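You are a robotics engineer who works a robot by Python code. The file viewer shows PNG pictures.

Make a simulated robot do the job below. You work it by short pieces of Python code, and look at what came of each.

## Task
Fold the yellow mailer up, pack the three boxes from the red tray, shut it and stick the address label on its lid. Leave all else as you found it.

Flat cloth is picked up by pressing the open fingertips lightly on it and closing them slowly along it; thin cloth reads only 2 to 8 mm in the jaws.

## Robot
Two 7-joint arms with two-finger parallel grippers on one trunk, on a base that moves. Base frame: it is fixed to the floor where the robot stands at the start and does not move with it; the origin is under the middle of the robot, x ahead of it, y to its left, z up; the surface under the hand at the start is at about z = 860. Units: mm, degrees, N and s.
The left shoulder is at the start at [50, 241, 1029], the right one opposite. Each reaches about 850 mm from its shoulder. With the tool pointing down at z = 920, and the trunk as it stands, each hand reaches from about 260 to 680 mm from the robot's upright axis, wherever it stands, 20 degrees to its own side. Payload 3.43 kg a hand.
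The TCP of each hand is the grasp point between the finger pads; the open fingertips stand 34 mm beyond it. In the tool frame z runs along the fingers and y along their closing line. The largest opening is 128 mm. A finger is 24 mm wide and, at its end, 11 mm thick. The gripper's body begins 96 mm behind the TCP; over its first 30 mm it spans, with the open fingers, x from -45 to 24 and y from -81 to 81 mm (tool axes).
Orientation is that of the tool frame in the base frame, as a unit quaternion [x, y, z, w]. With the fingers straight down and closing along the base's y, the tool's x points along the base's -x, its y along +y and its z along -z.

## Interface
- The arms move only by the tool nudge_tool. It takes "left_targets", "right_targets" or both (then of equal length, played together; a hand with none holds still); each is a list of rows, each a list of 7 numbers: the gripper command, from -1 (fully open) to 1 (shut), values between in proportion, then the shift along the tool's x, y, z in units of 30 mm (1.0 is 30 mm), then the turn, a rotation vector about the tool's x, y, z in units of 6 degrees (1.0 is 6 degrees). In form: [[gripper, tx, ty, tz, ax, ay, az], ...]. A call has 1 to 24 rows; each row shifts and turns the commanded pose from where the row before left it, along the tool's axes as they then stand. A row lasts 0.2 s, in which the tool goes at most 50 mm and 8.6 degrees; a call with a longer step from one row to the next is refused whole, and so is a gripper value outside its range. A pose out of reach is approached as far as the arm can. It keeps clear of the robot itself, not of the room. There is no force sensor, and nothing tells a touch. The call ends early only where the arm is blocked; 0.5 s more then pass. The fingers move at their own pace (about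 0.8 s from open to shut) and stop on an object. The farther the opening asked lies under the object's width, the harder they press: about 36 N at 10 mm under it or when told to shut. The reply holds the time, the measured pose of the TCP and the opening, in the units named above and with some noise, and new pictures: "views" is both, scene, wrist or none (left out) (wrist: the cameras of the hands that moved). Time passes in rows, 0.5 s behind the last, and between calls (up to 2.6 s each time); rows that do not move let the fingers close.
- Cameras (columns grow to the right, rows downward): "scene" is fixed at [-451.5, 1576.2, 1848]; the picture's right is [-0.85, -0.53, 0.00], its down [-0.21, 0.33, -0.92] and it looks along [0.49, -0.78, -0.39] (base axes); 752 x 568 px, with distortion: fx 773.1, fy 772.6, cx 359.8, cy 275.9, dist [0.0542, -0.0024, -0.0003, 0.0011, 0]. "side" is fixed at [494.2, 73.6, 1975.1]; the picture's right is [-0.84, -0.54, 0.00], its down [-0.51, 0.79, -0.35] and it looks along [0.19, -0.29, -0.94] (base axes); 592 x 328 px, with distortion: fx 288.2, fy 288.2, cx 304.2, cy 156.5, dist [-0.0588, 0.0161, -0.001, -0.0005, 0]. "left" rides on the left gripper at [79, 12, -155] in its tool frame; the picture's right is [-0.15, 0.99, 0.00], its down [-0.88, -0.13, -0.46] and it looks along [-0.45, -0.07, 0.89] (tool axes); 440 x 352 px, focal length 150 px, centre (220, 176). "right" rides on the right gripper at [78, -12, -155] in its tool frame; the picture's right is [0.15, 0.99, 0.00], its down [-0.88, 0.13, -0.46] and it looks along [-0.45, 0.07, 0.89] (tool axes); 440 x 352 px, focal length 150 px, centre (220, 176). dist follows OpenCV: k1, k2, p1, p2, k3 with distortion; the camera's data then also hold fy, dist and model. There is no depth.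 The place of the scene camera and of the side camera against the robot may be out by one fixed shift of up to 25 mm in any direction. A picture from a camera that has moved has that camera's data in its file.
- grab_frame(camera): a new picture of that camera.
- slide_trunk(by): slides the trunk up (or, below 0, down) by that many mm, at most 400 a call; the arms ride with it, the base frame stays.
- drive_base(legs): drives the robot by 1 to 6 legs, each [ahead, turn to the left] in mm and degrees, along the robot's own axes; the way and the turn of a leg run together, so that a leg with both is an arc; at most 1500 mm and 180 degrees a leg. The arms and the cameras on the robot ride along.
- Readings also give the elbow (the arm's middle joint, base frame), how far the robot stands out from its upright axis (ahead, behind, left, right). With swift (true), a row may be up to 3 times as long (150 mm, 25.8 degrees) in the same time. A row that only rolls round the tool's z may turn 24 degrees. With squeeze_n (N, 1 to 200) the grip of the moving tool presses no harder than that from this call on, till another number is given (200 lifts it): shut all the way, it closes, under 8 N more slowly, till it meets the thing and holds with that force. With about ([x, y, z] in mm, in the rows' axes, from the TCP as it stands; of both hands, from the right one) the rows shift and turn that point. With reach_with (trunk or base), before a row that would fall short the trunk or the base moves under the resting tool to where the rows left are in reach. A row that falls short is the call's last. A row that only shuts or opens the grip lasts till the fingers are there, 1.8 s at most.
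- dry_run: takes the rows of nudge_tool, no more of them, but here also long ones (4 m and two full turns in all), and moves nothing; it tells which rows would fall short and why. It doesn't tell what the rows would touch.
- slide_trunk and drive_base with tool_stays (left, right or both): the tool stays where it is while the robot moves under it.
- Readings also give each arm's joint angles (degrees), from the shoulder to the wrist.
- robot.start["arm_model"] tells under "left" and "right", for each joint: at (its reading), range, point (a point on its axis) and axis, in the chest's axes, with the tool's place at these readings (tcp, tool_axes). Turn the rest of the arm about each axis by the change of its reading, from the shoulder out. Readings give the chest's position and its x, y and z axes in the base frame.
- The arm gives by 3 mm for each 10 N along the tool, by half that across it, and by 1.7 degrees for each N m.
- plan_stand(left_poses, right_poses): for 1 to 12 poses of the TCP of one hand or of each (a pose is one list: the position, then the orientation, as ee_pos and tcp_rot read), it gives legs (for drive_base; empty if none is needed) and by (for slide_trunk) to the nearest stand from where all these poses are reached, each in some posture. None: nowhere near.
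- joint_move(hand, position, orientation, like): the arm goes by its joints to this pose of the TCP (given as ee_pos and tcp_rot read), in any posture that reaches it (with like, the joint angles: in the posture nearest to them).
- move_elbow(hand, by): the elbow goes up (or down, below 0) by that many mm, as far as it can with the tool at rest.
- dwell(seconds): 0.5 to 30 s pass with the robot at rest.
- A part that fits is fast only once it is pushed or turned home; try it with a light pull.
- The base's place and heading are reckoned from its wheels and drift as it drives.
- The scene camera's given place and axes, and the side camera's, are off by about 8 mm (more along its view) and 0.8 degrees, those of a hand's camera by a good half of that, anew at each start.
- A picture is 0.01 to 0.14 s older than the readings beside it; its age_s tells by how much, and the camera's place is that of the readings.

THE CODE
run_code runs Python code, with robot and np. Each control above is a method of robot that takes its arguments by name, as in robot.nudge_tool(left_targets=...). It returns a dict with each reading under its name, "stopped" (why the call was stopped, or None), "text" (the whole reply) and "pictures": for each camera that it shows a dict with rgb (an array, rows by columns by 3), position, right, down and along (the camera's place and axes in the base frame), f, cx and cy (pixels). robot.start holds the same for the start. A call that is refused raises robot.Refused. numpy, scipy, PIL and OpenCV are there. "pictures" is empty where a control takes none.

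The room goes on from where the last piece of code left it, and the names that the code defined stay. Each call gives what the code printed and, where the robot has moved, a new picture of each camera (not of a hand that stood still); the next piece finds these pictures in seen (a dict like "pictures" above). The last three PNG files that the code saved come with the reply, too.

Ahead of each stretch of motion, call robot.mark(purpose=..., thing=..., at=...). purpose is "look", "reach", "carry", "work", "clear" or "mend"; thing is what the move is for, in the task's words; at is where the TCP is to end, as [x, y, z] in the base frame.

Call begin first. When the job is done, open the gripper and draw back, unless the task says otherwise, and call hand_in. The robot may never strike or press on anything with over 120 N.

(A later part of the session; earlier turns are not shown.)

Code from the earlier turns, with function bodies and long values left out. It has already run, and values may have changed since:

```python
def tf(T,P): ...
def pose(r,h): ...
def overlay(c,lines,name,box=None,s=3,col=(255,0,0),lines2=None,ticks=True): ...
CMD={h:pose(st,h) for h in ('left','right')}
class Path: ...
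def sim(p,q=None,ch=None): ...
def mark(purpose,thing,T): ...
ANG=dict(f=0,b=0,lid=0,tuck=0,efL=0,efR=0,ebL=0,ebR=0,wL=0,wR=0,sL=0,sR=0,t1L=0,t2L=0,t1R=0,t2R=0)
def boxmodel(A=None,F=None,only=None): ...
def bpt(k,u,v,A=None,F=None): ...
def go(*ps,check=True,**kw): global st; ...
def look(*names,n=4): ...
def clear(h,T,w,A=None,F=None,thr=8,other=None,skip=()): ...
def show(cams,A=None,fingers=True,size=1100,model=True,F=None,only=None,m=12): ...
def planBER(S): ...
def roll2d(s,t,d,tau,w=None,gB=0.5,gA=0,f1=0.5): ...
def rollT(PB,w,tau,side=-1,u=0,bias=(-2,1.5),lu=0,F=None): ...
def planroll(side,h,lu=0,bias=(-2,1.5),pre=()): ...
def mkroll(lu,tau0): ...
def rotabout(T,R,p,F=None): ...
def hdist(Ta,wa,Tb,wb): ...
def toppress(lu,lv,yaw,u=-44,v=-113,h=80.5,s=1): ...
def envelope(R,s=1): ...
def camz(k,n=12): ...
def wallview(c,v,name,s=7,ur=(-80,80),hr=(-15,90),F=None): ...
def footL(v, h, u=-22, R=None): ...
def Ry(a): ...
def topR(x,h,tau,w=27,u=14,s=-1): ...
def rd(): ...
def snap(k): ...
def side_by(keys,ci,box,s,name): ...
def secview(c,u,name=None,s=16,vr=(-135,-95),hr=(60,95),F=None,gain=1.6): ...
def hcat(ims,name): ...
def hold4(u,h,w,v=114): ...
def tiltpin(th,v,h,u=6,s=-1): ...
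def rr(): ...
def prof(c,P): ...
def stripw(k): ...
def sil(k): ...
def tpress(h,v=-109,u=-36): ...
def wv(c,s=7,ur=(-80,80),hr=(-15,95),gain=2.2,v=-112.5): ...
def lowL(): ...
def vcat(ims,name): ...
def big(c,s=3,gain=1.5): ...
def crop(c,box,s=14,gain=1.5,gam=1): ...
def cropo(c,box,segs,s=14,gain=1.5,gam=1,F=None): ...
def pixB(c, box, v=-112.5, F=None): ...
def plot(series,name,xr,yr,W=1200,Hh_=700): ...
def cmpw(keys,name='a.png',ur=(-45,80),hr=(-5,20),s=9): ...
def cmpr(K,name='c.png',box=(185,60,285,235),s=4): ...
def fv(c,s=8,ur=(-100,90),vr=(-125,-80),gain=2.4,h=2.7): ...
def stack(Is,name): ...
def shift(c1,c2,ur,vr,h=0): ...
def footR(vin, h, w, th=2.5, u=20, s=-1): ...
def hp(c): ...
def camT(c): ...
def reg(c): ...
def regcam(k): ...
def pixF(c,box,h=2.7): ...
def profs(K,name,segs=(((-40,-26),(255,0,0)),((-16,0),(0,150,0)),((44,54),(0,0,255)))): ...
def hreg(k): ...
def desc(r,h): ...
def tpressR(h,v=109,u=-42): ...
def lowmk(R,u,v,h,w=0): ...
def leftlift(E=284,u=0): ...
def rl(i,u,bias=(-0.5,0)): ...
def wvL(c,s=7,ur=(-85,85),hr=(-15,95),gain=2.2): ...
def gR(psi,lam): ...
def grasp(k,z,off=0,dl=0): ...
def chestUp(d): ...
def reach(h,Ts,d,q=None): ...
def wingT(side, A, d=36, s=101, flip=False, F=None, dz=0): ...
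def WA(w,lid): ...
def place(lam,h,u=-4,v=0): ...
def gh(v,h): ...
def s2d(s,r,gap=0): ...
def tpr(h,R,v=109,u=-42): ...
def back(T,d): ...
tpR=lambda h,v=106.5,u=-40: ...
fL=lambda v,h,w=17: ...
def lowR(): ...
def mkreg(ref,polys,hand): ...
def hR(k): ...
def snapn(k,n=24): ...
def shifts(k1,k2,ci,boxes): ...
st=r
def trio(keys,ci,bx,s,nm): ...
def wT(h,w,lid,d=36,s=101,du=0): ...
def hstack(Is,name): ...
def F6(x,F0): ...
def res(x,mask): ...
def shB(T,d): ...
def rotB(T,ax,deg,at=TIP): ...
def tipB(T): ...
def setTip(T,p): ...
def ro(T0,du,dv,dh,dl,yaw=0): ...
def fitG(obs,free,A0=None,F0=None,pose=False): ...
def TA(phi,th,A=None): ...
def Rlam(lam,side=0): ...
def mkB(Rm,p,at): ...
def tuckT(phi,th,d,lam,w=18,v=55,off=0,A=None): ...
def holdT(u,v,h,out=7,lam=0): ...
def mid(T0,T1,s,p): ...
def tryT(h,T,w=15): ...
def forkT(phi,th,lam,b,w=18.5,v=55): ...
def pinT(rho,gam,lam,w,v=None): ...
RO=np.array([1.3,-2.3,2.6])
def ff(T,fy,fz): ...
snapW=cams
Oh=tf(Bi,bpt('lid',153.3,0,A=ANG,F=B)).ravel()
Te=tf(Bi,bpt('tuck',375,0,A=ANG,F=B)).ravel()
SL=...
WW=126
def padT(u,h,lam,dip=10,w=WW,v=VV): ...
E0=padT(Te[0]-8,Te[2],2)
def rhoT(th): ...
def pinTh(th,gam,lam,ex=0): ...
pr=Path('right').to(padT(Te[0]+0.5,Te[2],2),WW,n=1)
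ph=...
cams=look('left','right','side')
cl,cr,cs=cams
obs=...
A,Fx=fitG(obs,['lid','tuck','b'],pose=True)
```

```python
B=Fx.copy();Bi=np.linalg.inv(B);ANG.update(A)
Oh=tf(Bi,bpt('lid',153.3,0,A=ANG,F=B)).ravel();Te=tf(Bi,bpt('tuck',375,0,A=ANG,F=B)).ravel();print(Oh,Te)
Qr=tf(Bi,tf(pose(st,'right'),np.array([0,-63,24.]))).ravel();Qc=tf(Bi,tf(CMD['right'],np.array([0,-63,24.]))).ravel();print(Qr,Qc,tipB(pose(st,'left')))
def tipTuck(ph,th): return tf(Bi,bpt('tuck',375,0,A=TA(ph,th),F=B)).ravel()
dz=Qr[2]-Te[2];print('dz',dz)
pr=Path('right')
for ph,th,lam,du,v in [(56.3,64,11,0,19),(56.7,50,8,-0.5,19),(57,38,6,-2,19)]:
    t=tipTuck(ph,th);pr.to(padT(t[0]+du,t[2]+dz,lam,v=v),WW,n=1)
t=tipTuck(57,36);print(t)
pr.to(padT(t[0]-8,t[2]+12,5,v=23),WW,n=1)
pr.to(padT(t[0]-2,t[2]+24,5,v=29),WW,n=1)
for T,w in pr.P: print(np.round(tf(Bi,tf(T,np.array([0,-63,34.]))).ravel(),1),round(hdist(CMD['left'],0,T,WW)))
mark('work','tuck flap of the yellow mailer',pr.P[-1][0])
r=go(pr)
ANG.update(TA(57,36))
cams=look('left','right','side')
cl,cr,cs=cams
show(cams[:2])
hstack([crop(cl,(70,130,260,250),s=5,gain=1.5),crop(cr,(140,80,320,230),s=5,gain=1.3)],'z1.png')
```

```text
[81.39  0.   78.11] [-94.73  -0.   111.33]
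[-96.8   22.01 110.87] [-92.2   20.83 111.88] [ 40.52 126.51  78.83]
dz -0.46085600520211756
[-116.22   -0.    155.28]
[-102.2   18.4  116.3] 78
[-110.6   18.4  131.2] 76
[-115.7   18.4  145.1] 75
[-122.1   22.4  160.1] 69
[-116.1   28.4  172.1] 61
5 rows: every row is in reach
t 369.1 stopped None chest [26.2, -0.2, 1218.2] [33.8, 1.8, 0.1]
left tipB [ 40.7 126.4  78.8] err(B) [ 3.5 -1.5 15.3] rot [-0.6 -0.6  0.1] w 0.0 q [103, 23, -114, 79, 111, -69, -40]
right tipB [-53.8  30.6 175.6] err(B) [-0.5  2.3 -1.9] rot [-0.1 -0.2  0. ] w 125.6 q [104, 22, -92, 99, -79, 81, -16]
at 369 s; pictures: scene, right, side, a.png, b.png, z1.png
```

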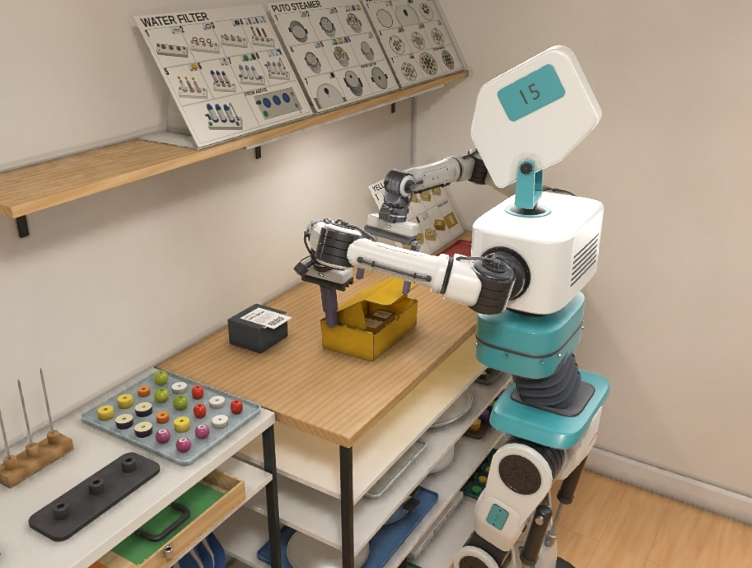

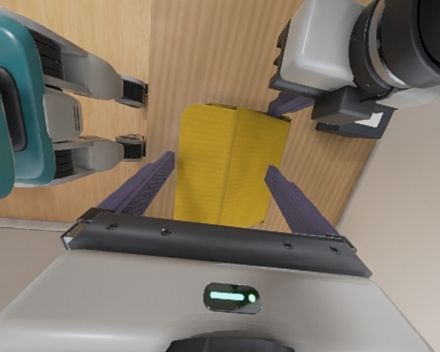

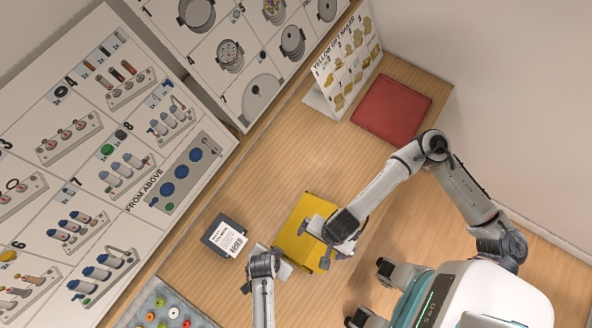

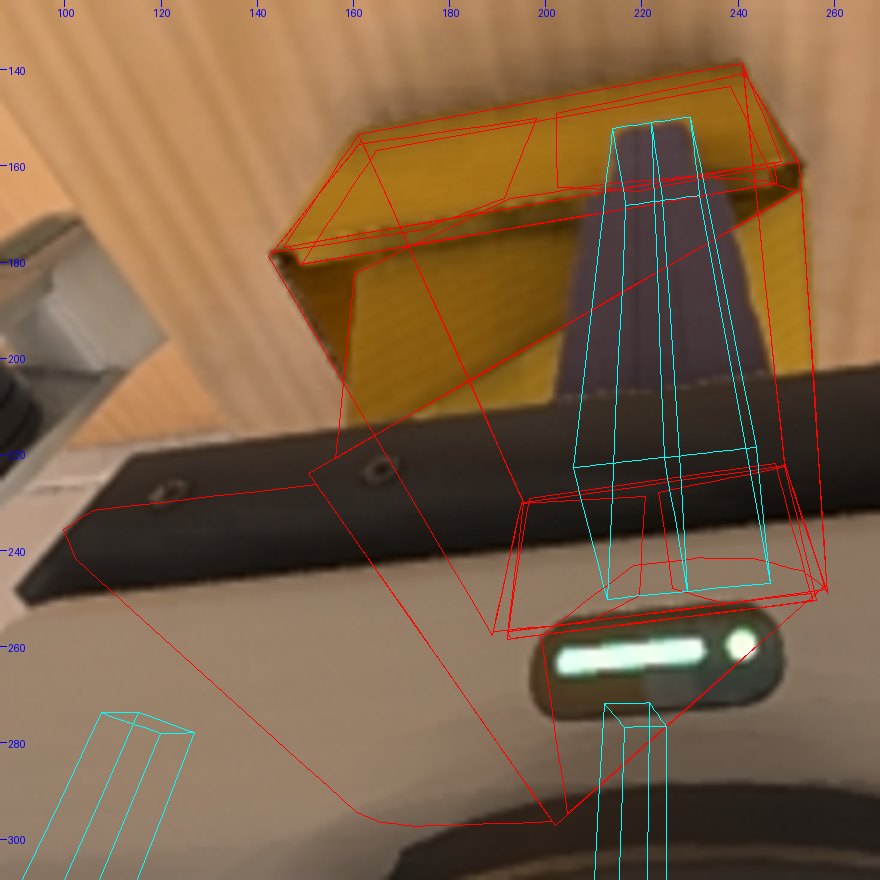

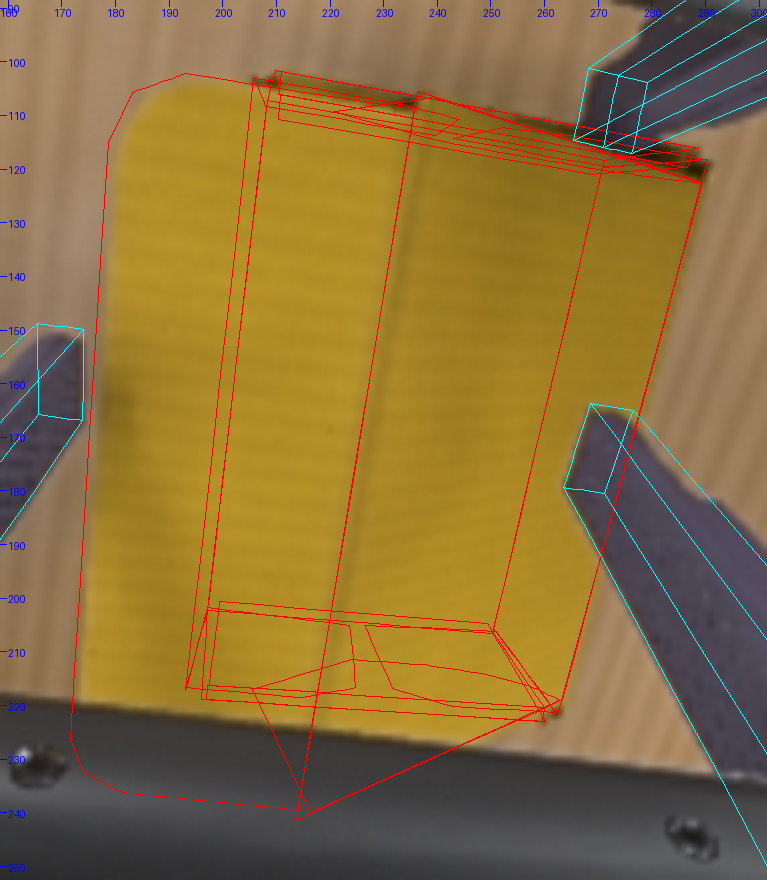

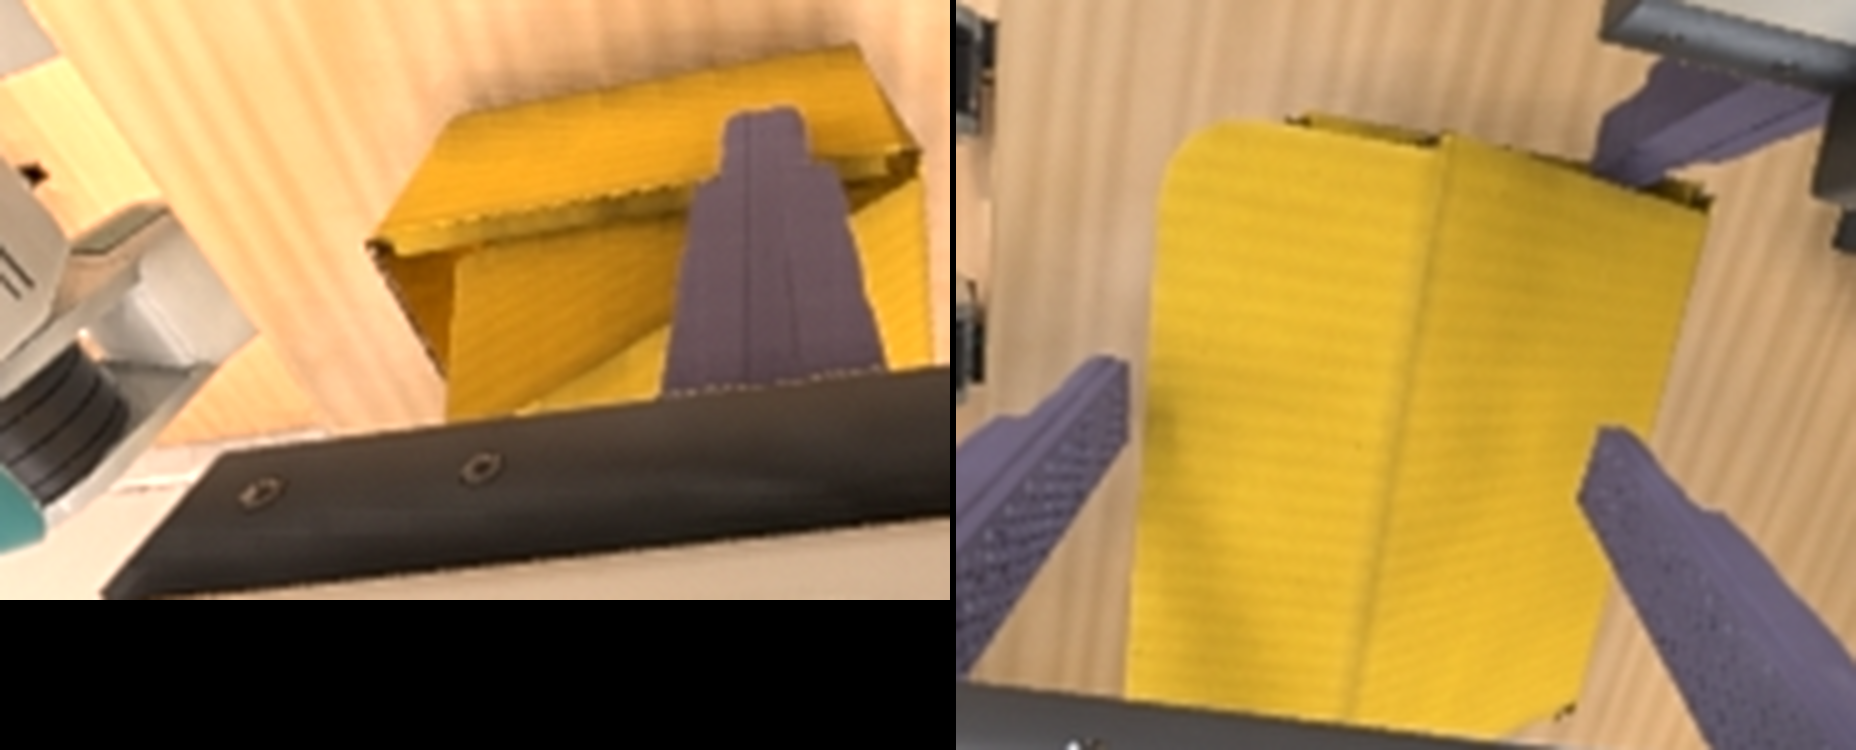

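```python
obs=[(cr,'lid',(302,109),(237.5,106.5)),(cl,'lid',(153.3,109),(253,165)),(cr,'lid',(153.3,109),(290,121.5)),(cl,'wL',(272,178),(161,181)),
     (cr,'tuck',(370,98),(186,108.5))]
A,_=fitG(obs,['lid','tuck'])
print(A['lid']+A['b']-90)
sc=look('scene')[0]
overlay(sc,boxmodel(A),'a.png',(305,265,435,365),7)
def faceT(ph,th,d,lam,v=32,off=0,fz=0):
    A=TA(ph,th);psi=np.radians(ph+th);n=np.array([np.cos(psi),0,np.sin(psi)])
    p=tf(Bi,bpt('tuck',302+d,v,A=A,F=B)).ravel()+(1.5+off)*n+RO
    Rm=Rlam(lam,SL)
    sx=-12 if Rm[2,0]>0 else 12
    return mkB(Rm,p,(sx,-WW/2,34))
```

```text
{'lid': 61.2, 'tuck': 49.2} [-1.4 -1.   0.2 -0.2 -0.6  1.1 -0.8  1.3  0.4 -0.9]
57.17220681496693
at 369 s; pictures: a.png
```

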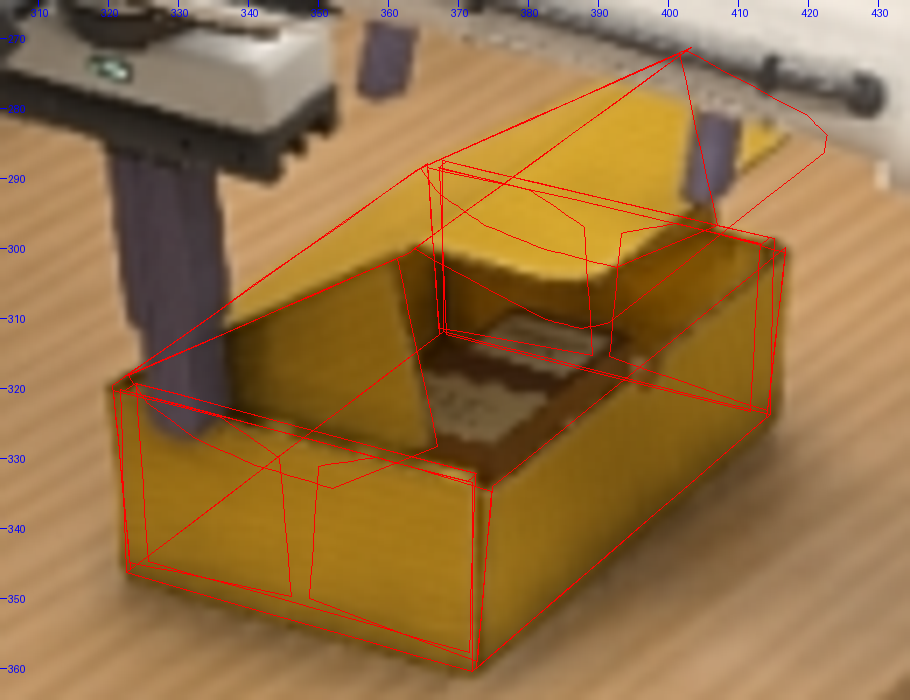

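```python
obs2=obs+[(sc,'tuck',(370,98),(388.3,304.6)),(sc,'lid',(302,109),(362.5,300.3)),(sc,'lid',(153.3,109),(321,319.5))]
A,_=fitG(obs2,['lid','tuck','b'])
ANG.update(A);phi0=A['lid']+A['b']-90;th0=A['tuck'];print(phi0,th0)
print(np.round(tipTuck(phi0,th0),1),np.round(tf(Bi,tf(pose(st,'right'),np.array([[12,-63,34.],[-12,-63,34]]))),1))
D=48
pr=Path('right')
pr.to(faceT(phi0,th0,D+8,4,off=9),WW,n=1)
seq=[(phi0,th0+3,2),(phi0+.3,46,3),(phi0+.6,59,4),(57.5,72,5),(57.5,84,5),(57.5,94,5),(58,101.5,5),(63,102,5),(68,102,5)]
for ph,th,lam in seq:
    T=faceT(ph,th,D,lam,off=-1.2 if th>55 else 0);pr.to(T,WW,n=1)
    print(round(ph),round(th),np.round(tf(Bi,tf(T,np.array([0,-63,34.]))).ravel(),1),'tip',np.round(tipTuck(ph,th)[[0,2]],1),clear('right',T,WW,TA(ph,th),thr=14,skip=('tuck',)),round(hdist(CMD['left'],0,T,WW)))
print(len(pr.P));sim(pr)
print(np.round(tf(Bi,bpt('f',-153,0,A=ANG,F=B)),1))
```

```text
{'lid': 62.1, 'tuck': 36.5, 'b': 84.7} [ 0.3 -0.7  1.4 -0.5  0.1  1.2  0.2  1.3 -1.2 -2.5 -0.5  1.2 -0.4 -0.   0.8 -1.3]
56.832326906619244 36.483249565754214
[-114.3   -0.   155.1] [[-116.7   42.5  172.1]
 [-116.4   18.8  168.1]]
57 39 [-88.   41.5 160.2] tip [-113.9  151.3] [] 37
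57 46 [-87.7  41.5 153.9] tip [-112.9  142.1] [] 39
57 59 [-84.2  41.5 141.6] tip [-107.6  125.5] [] 38
58 72 [-78.4  41.5 132.2] tip [-98.6 111.4] [] 36
58 84 [-71.3  41.5 125.2] tip [-87.8 100.7] [] 30
58 94 [-64.4  41.5 120.5] tip [-77.1  93.7] ['cam-HAND 24'] 24
58 102 [-59.   41.5 116.6] tip [-68.6  88.4] ['cam-HAND 19'] 19
63 102 [-61.   41.5 103.9] tip [-68.3  75. ] ['cam-HAND 20'] 20
68 102 [-62.3  41.5  91.1] tip [-67.5  61.8] ['tip-lid 12', 'shaft-lid 11', 'cam-HAND 21'] 21
10
[(34, 0), (34, 0), (35, 0), (37, 0), (38, 0), (39, 0), (39, 0), (39, 0), (40, 0), (40, 0)] [ 96.  17. -97.  87. -85.  74. -24.]
[-82.7  -0.   77.7]
at 369 s; pictures: none, as the robot has not moved
```

```python
VC=16
pr=Path('right')
pr.to(faceT(phi0,th0,D+8,4,v=VC+1,off=8),WW,n=1)
seq=[(phi0,th0+3,2),(phi0+.3,48,3),(phi0+.6,61,4),(57.5,74,5),(57.5,86,5),(57.5,95,5),(58.5,100.5,5),(64,101,6),(70,101,7)]
for ph,th,lam in seq:
    T=faceT(ph,th,D,lam,v=VC,off=-1.5 if th>55 else 0);pr.to(T,WW,n=1)
    print(round(ph),round(th),np.round(tf(Bi,tf(T,np.array([0,-63,34.]))).ravel(),1),clear('right',T,WW,TA(ph,th),thr=12,skip=('tuck',)),round(hdist(CMD['left'],0,T,WW)))
mark('work','tuck flap of the yellow mailer',pr.P[-1][0])
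r=go(pr)
ANG.update(TA(70,101))
cams=look('left','right','scene')
cl,cr,sc=cams
show(cams)
```

```text
57 39 [-88.   25.5 160.2] [] 47
57 48 [-87.3  25.5 152.3] [] 48
57 61 [-83.3  25.5 139.8] [] 47
58 74 [-77.1  25.5 130.7] [] 44
58 86 [-69.7  25.5 124. ] [] 38
58 95 [-63.4  25.5 120. ] [] 34
58 100 [-59.8  25.5 115.5] [] 31
64 101 [-61.9  25.5 101.5] [] 34
70 101 [-63.1  25.5  86.1] ['tip-f 10', 'shaft-lid 12'] 36
10 rows: every row is in reach
t 371.5 stopped None chest [25.7, -0.3, 1218.6] [33.9, 1.8, 0.1]
left tipB [ 41.  127.2  79.1] err(B) [ 3.7 -0.6 15.6] rot [-0.9 -0.9 -0. ] w 0.0 q [103, 23, -114, 79, 111, -68, -40]
right tipB [-5.6 27.1 95.3] err(B) [-4.5  1.6  1.6] rot [ 0.9  0.1 -0. ] w 125.8 q [96, 20, -98, 90, -86, 73, -23]
at 371 s; pictures: scene, right, side, a.png, b.png, c.png
```

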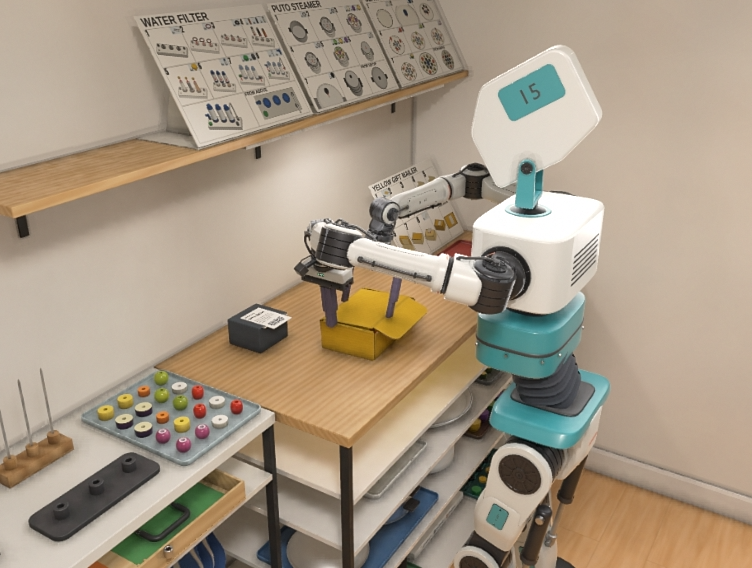

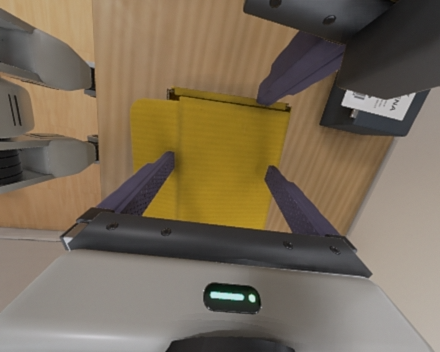

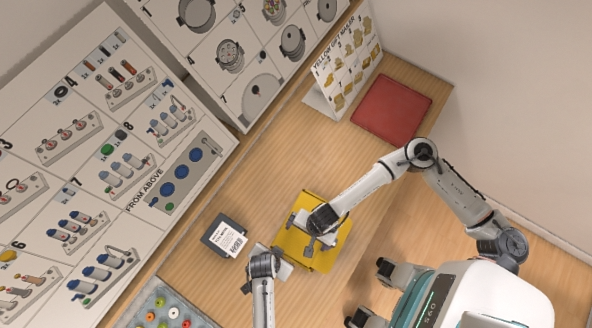

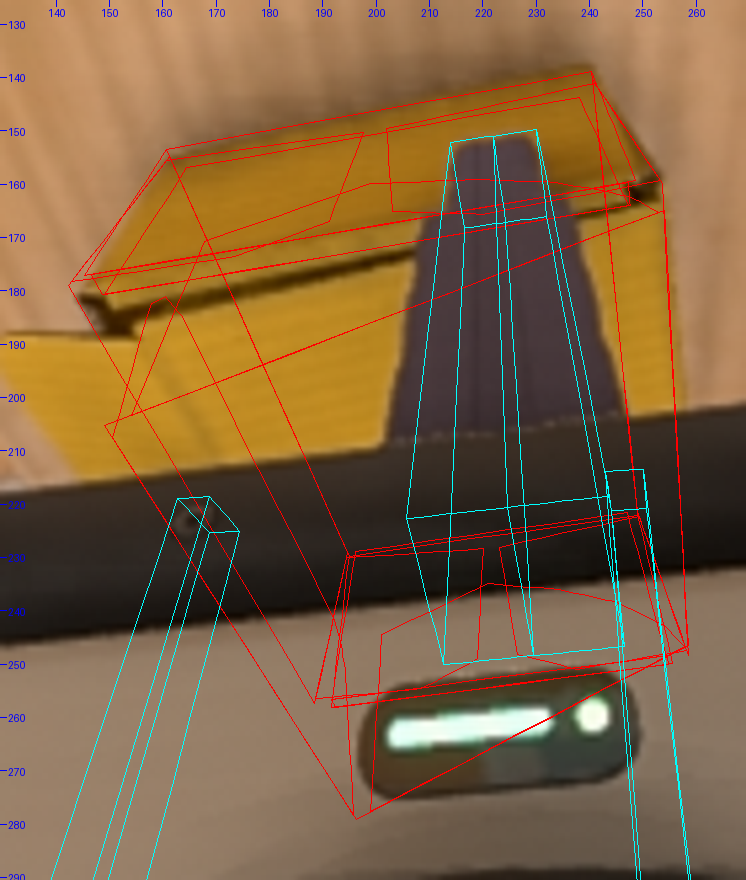

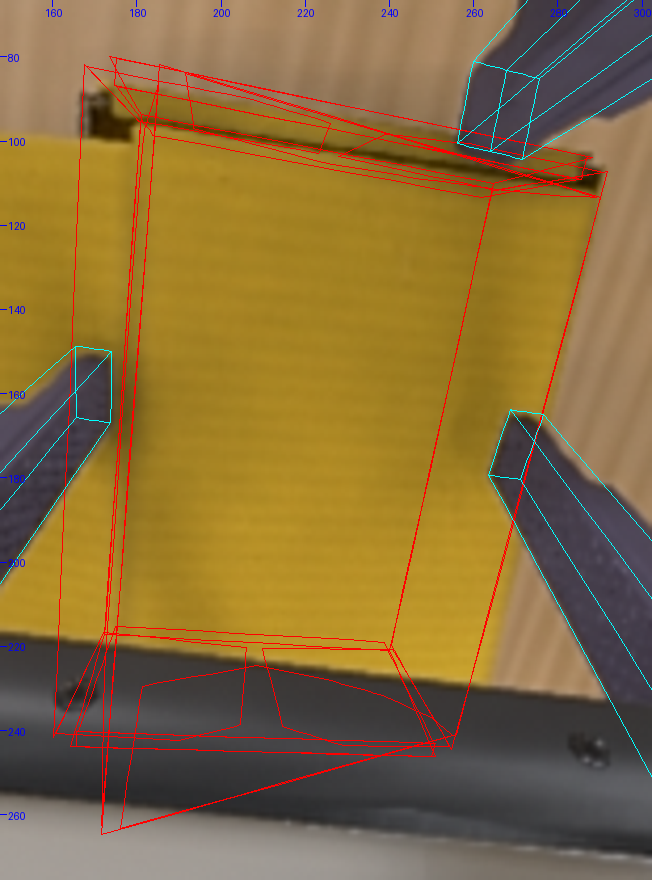

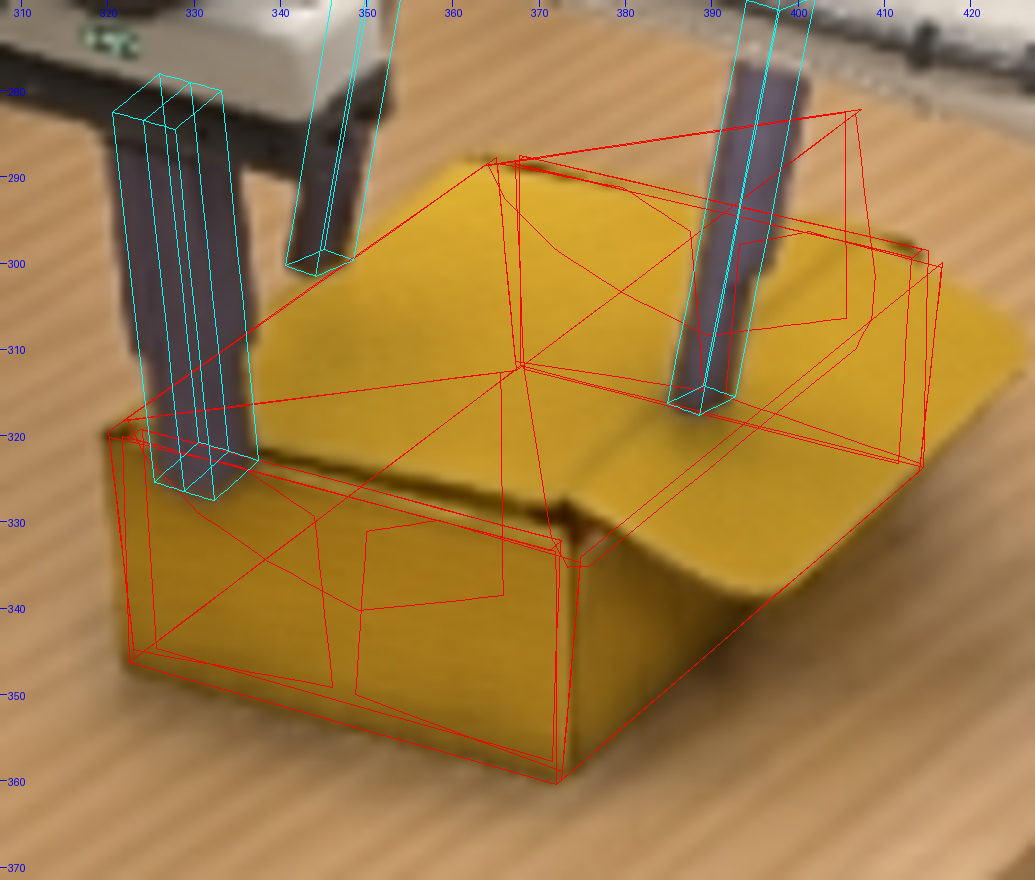

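```python
snapY=cams
A=TA(86.5,22)
obs=[(cr,'lid',(302,109),(179.5,95.5)),(cl,'lid',(302,109),(154.5,186.5)),(cl,'lid',(153.3,109),(253.5,164)),(cr,'lid',(153.3,109),(290,112)),
     (cl,'f',(-153,117),(144.3,182.5)),(cl,'f',(-76,117),(161,156)),(cl,'floor',(76,120),(241,138.3)),(cr,'f',(-153,117),(166.5,88.5)),(sc,'tuck',(370,98),(397,339))]
A,Fx=fitG(obs,['lid','tuck','b'],A0=A,pose=True)
print(np.round(Fx[:3,3],1),np.degrees(np.arctan2(Fx[1,0],Fx[0,0])))
show(cams,A,F=Fx)
```

```text
{'lid': 92.2, 'tuck': 19.0, 'b': 85.7, 'du': 5.0, 'dv': -2.0, 'dyaw': 2.7} [ 0.3  0.1  0.4  0.2 -0.5  0.1 -0.3 -0.1 -0.4 -0.2  1.3  1.5 -1.  -0.   0.5 -1.1 -0.2 -0.1]
[531.7 -38.1 859.7] 4.740394170385654
at 371 s; pictures: a.png, b.png, c.png
```

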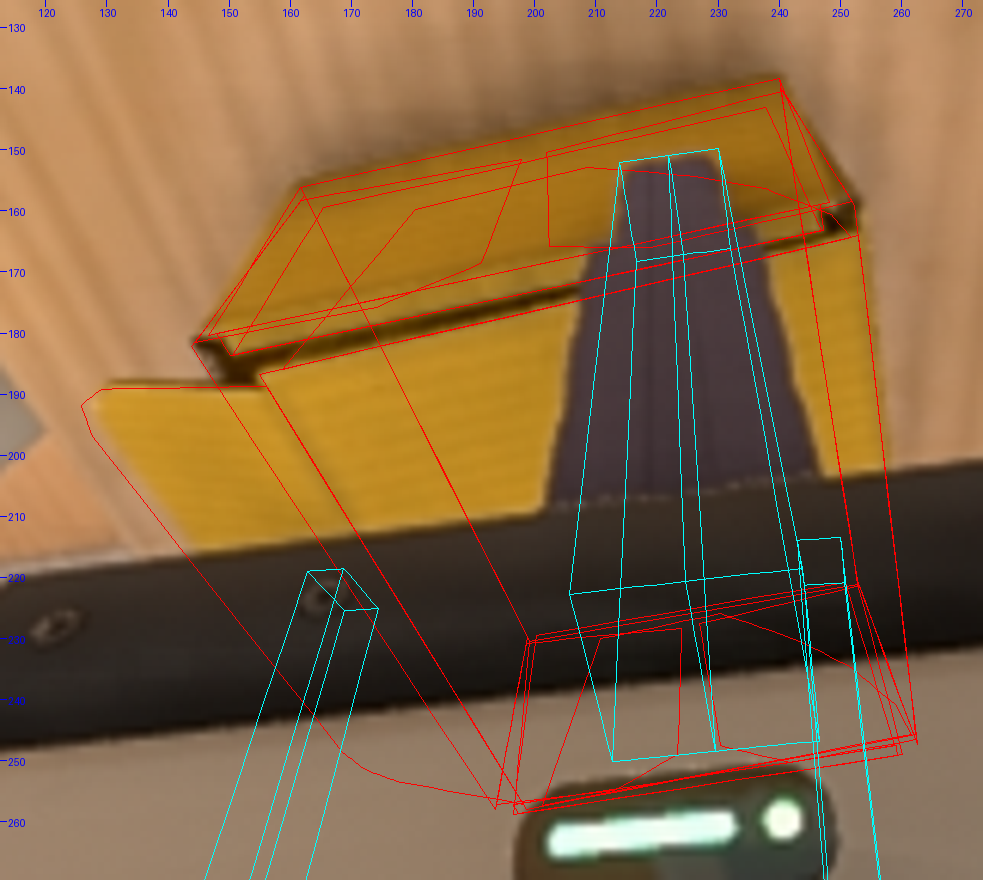

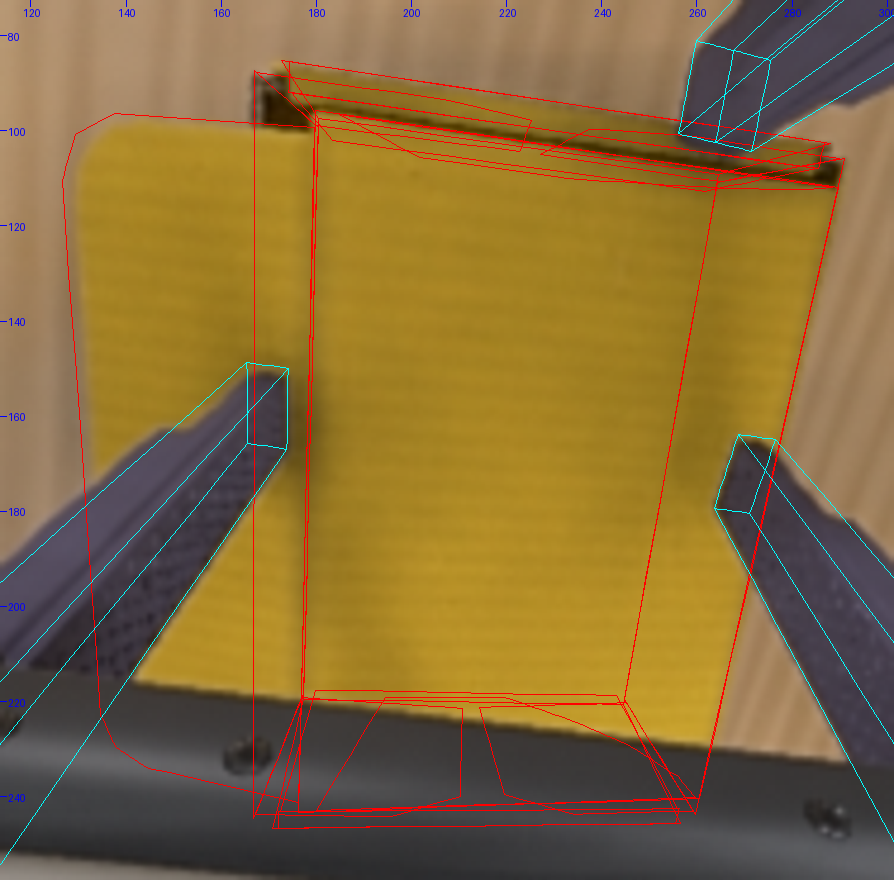

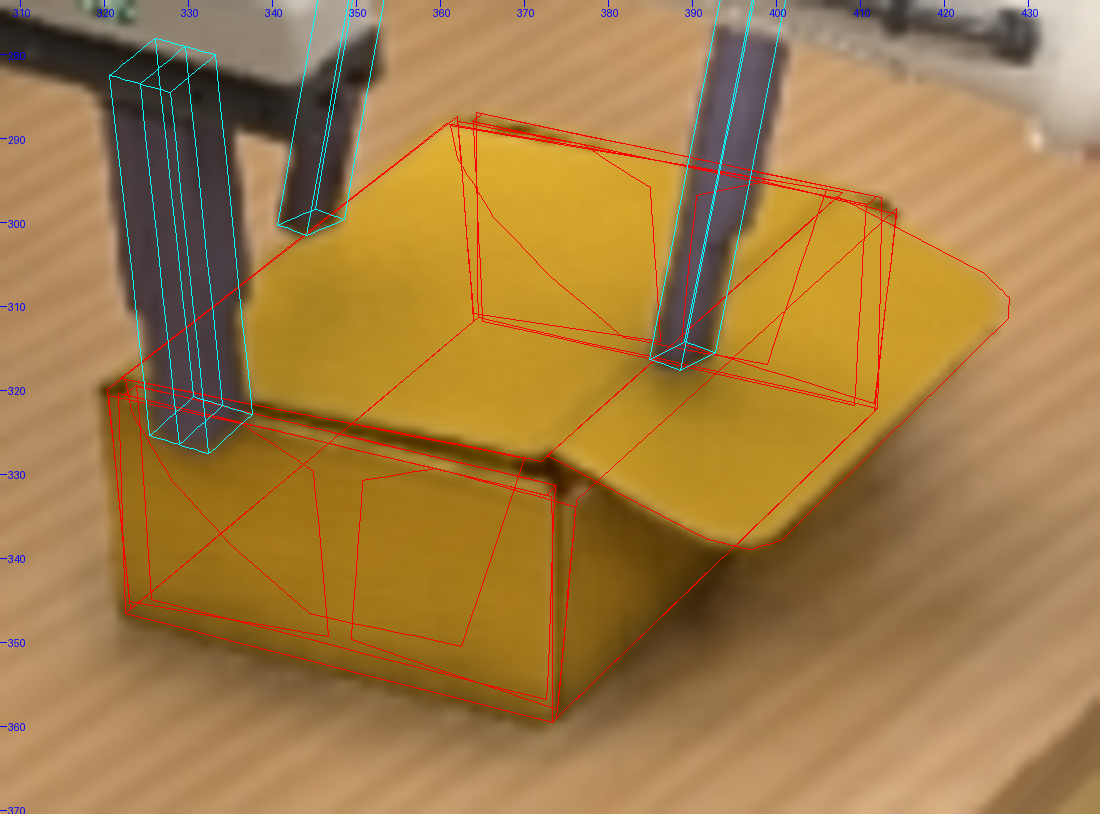

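```python
B=Fx.copy();Bi=np.linalg.inv(B);ANG.update(A)
TL=71
print(np.round(tipB(pose(st,'left')),1),np.round(tipB(CMD['right']),1))
def tipTuck(ph,th): return tf(Bi,bpt('tuck',302+TL,0,A=TA(ph,th),F=B)).ravel()
WN=14;VB=58
def backT(u,h,lam,dip=10,v=VB,w=WN):
    return mkB(Rlam(lam,SL),np.array([u,v,h])+RO,(0,w/2+11,34-dip))
print(tipTuck(65,30))
E1=backT(-139,137,-7)
R0_=CMD['right']
pr=Path('right').via([mid(R0_,E1,.1,(-12,30,150)),mid(R0_,E1,.45,(-75,42,182)),mid(R0_,E1,.85,(-148,54,168)),E1],w=WN,n=10)
for i,(T,w) in enumerate(pr.P):
    print(np.round(tipB(T)),round(w),clear('right',T,w,TA(63,33),thr=9),clear('right',T,min(WW,w+25),TA(63,33),thr=9),round(hdist(CMD['left'],0,T,min(WW,w+25))))
sim(pr)
```

```text
[ 42.1 127.4  79.1] [-4.3 27.7 93.8]
[-123.65   -0.    134.73]
[ -7.  29. 116.] 115 ['tip-tuck 0', 'shaft-tuck 0'] ['tip-tuck 0', 'shaft-tuck 0'] 38
[-13.  30. 137.] 104 ['tip-tuck 0'] ['tip-tuck 0'] 41
[-26.  33. 155.] 92 ['tip-tuck 6'] ['tip-tuck 6'] 50
[-46.  36. 167.] 81 [] [] 59
[-67.  40. 175.] 70 [] [] 56
[-90.  44. 177.] 59 [] [] 64
[-112.   48.  175.] 48 [] [] 77
[-134.   52.  168.] 36 [] [] 87
[-151.   55.  153.] 25 [] ['tip-tuck 9'] 90
[-157.   57.  132.] 14 [] ['tip-tuck 2'] 86
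[(40, 0), (38, 0), (36, 0), (34, 0), (33, 0), (33, 0), (34, 0), (34, 0), (36, 0), (36, 0)] [101.  21. -95. 108. -72.  77.  -9.]
at 371 s; pictures: none, as the robot has not moved
```

```python
ws=[WW,116,96,74,52,30,WN,WN,WN,WN]
pr.P=[(T,w) for (T,_),w in zip(pr.P,ws)]
for i,(T,w) in enumerate(pr.P[2:]): print(clear('right',T,w,TA(60,33),thr=7),end=' ')
mark('mend','tuck flap of the yellow mailer',E1)
r=go(pr)
ANG.update(TA(65,30))
cams=look('left','right','scene')
cl,cr,sc=cams
show(cams)
```

```text
['tip-tuck 0'] [] [] [] [] [] [] [] 10 rows: every row is in reach
t 373.9 stopped None chest [25.5, -0.6, 1219.4] [33.8, 1.8, 0.1]
left tipB [ 42.1 127.4  79.1] err(B) [ 3.8 -0.8 15.6] rot [-0.7 -0.9  0.1] w 0.0 q [103, 23, -114, 79, 111, -68, -40]
right tipB [-160.5   59.2  129.1] err(B) [-3.9  1.9 -2.8] rot [-0.2 -0.3 -0.2] w 13.9 q [99, 21, -93, 109, -74, 78, -8]
at 374 s; pictures: scene, right, side, a.png, b.png, c.png
```

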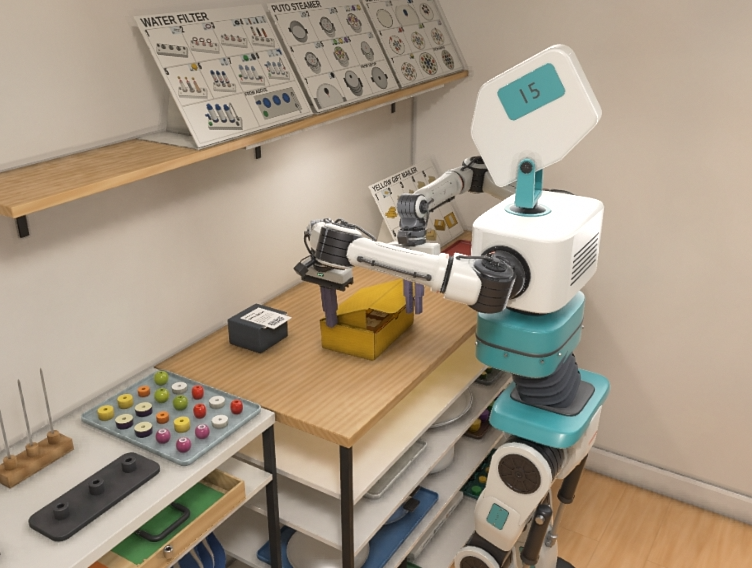

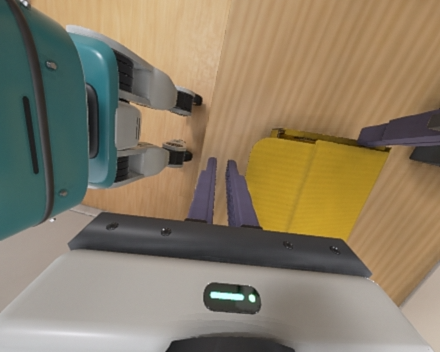

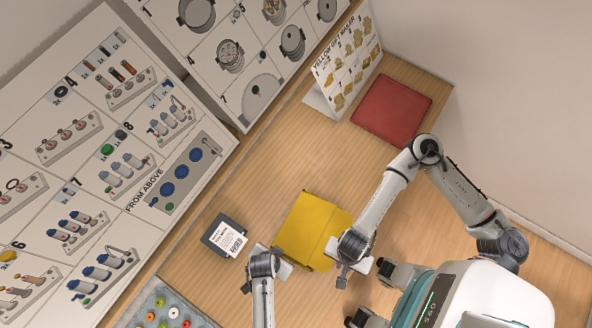

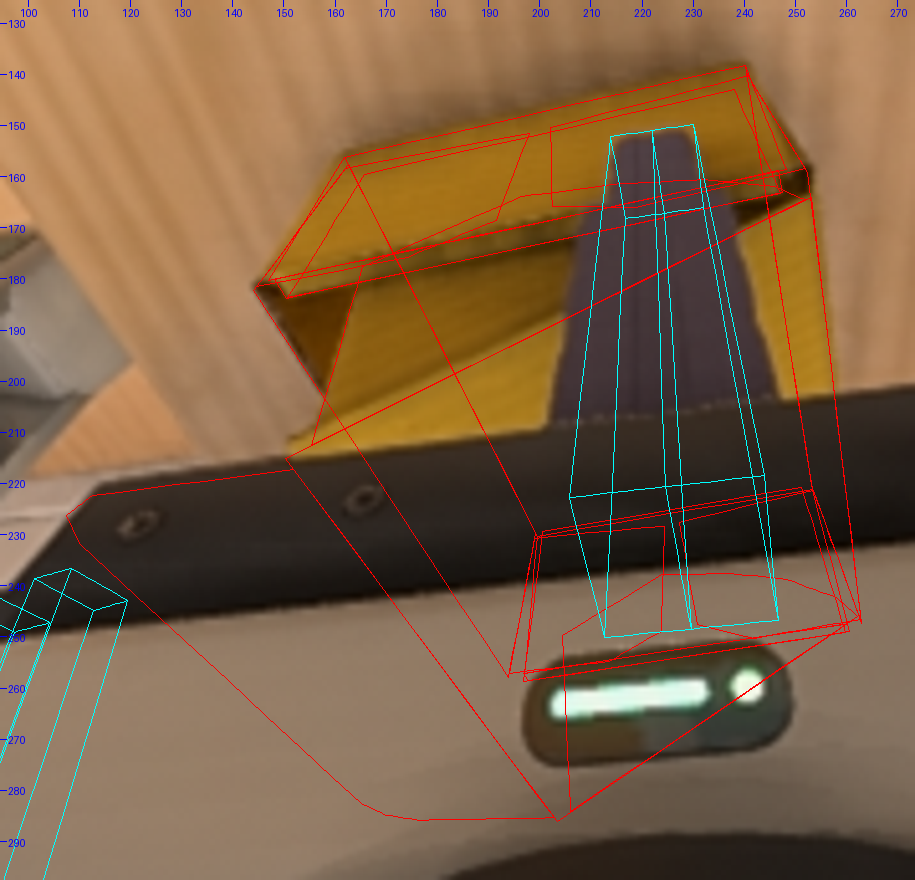

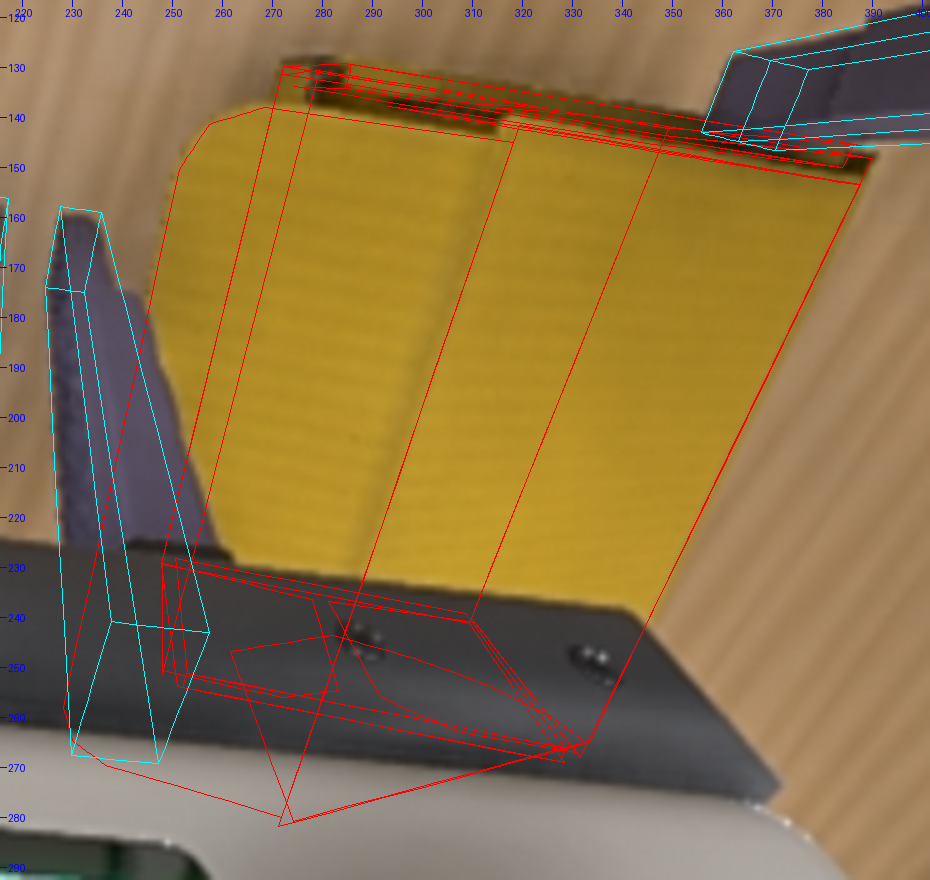

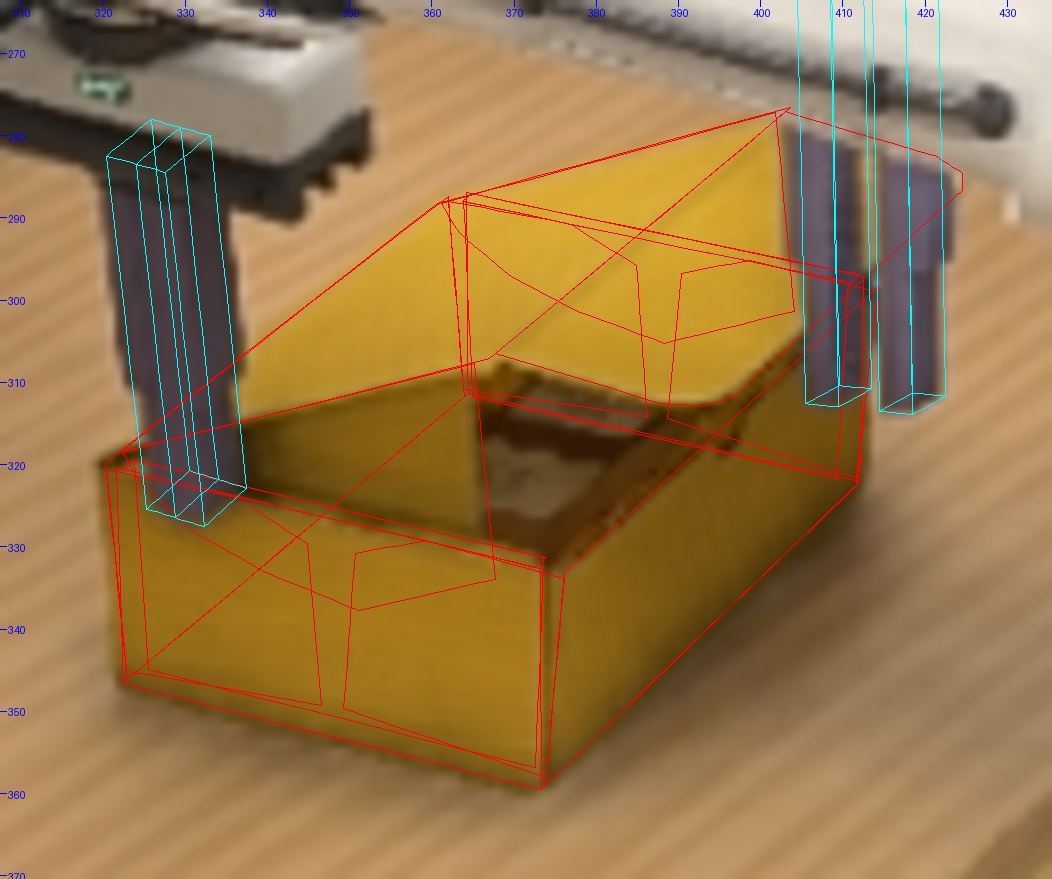

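```python
ANG.update(TA(66.5,28))
RO=np.array([3.0,-2.0,2.8])
pr=Path('right')
t=tipTuck(66.5,28);print(t);pr.to(backT(t[0]-2,t[2],-10,dip=9),WN,n=1)
for ph,th,lam in [(66.3,40,-10),(64.8,54,-9),(62,69,-7),(58.8,84,-4),(56.3,96,-1),(54.6,105,3)]:
    t=tipTuck(ph,th);T=backT(t[0]-1.2,t[2],lam,dip=9);pr.to(T,WN,n=1)
    print(np.round(t[[0,2]],1),np.round(tipB(T),1),clear('right',T,WN,TA(ph,th),thr=14,skip=('tuck',)),round(hdist(CMD['left'],0,T,WN)))
sim(pr)
```

```text
[-125.3    0.   131.8]
[-122.5  117.9] [-139.9   57.6  115.1] [] 72
[-114.9  107.2] [-132.3   57.6  104. ] [] 67
[-103.   101.3] [-120.2   57.6   97.5] [] 61
[-88.3  98.6] [-105.    57.6   93.8] ['tip-f 14'] 56
[-74.9  97.7] [-91.2  57.6  92. ] ['tip-f 12'] 53
[-64.1  97.7] [-79.8  57.6  90.7] ['tip-f 11'] 52
[(35, 0), (36, 0), (37, 0), (38, 0), (39, 0), (41, 0), (42, 0)] [ 97.  20. -98. 102. -86.  73. -13.]
at 374 s; pictures: none, as the robot has not moved
```

```python
mark('work','tuck flap of the yellow mailer',pr.P[-1][0])
r=go(pr)
ANG.update(TA(54.6,105))
cams=look('left','right','scene')
cl,cr,sc=cams
show(cams)
```

```text
7 rows: every row is in reach
t 375.6 stopped None chest [25.3, -0.7, 1219.4] [33.8, 1.8, 0.1]
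left tipB [ 42.1 127.4  79.1] err(B) [ 3.8 -0.8 15.6] rot [-0.7 -0.9  0.1] w 0.0 q [103, 23, -114, 79, 111, -68, -40]
right tipB [-82.   59.1  87.4] err(B) [-1.9  1.6 -3.3] rot [ 0.5 -0.   0.1] w 13.1 q [96, 19, -98, 102, -86, 73, -13]
at 376 s; pictures: scene, right, side, a.png, b.png, c.png
```

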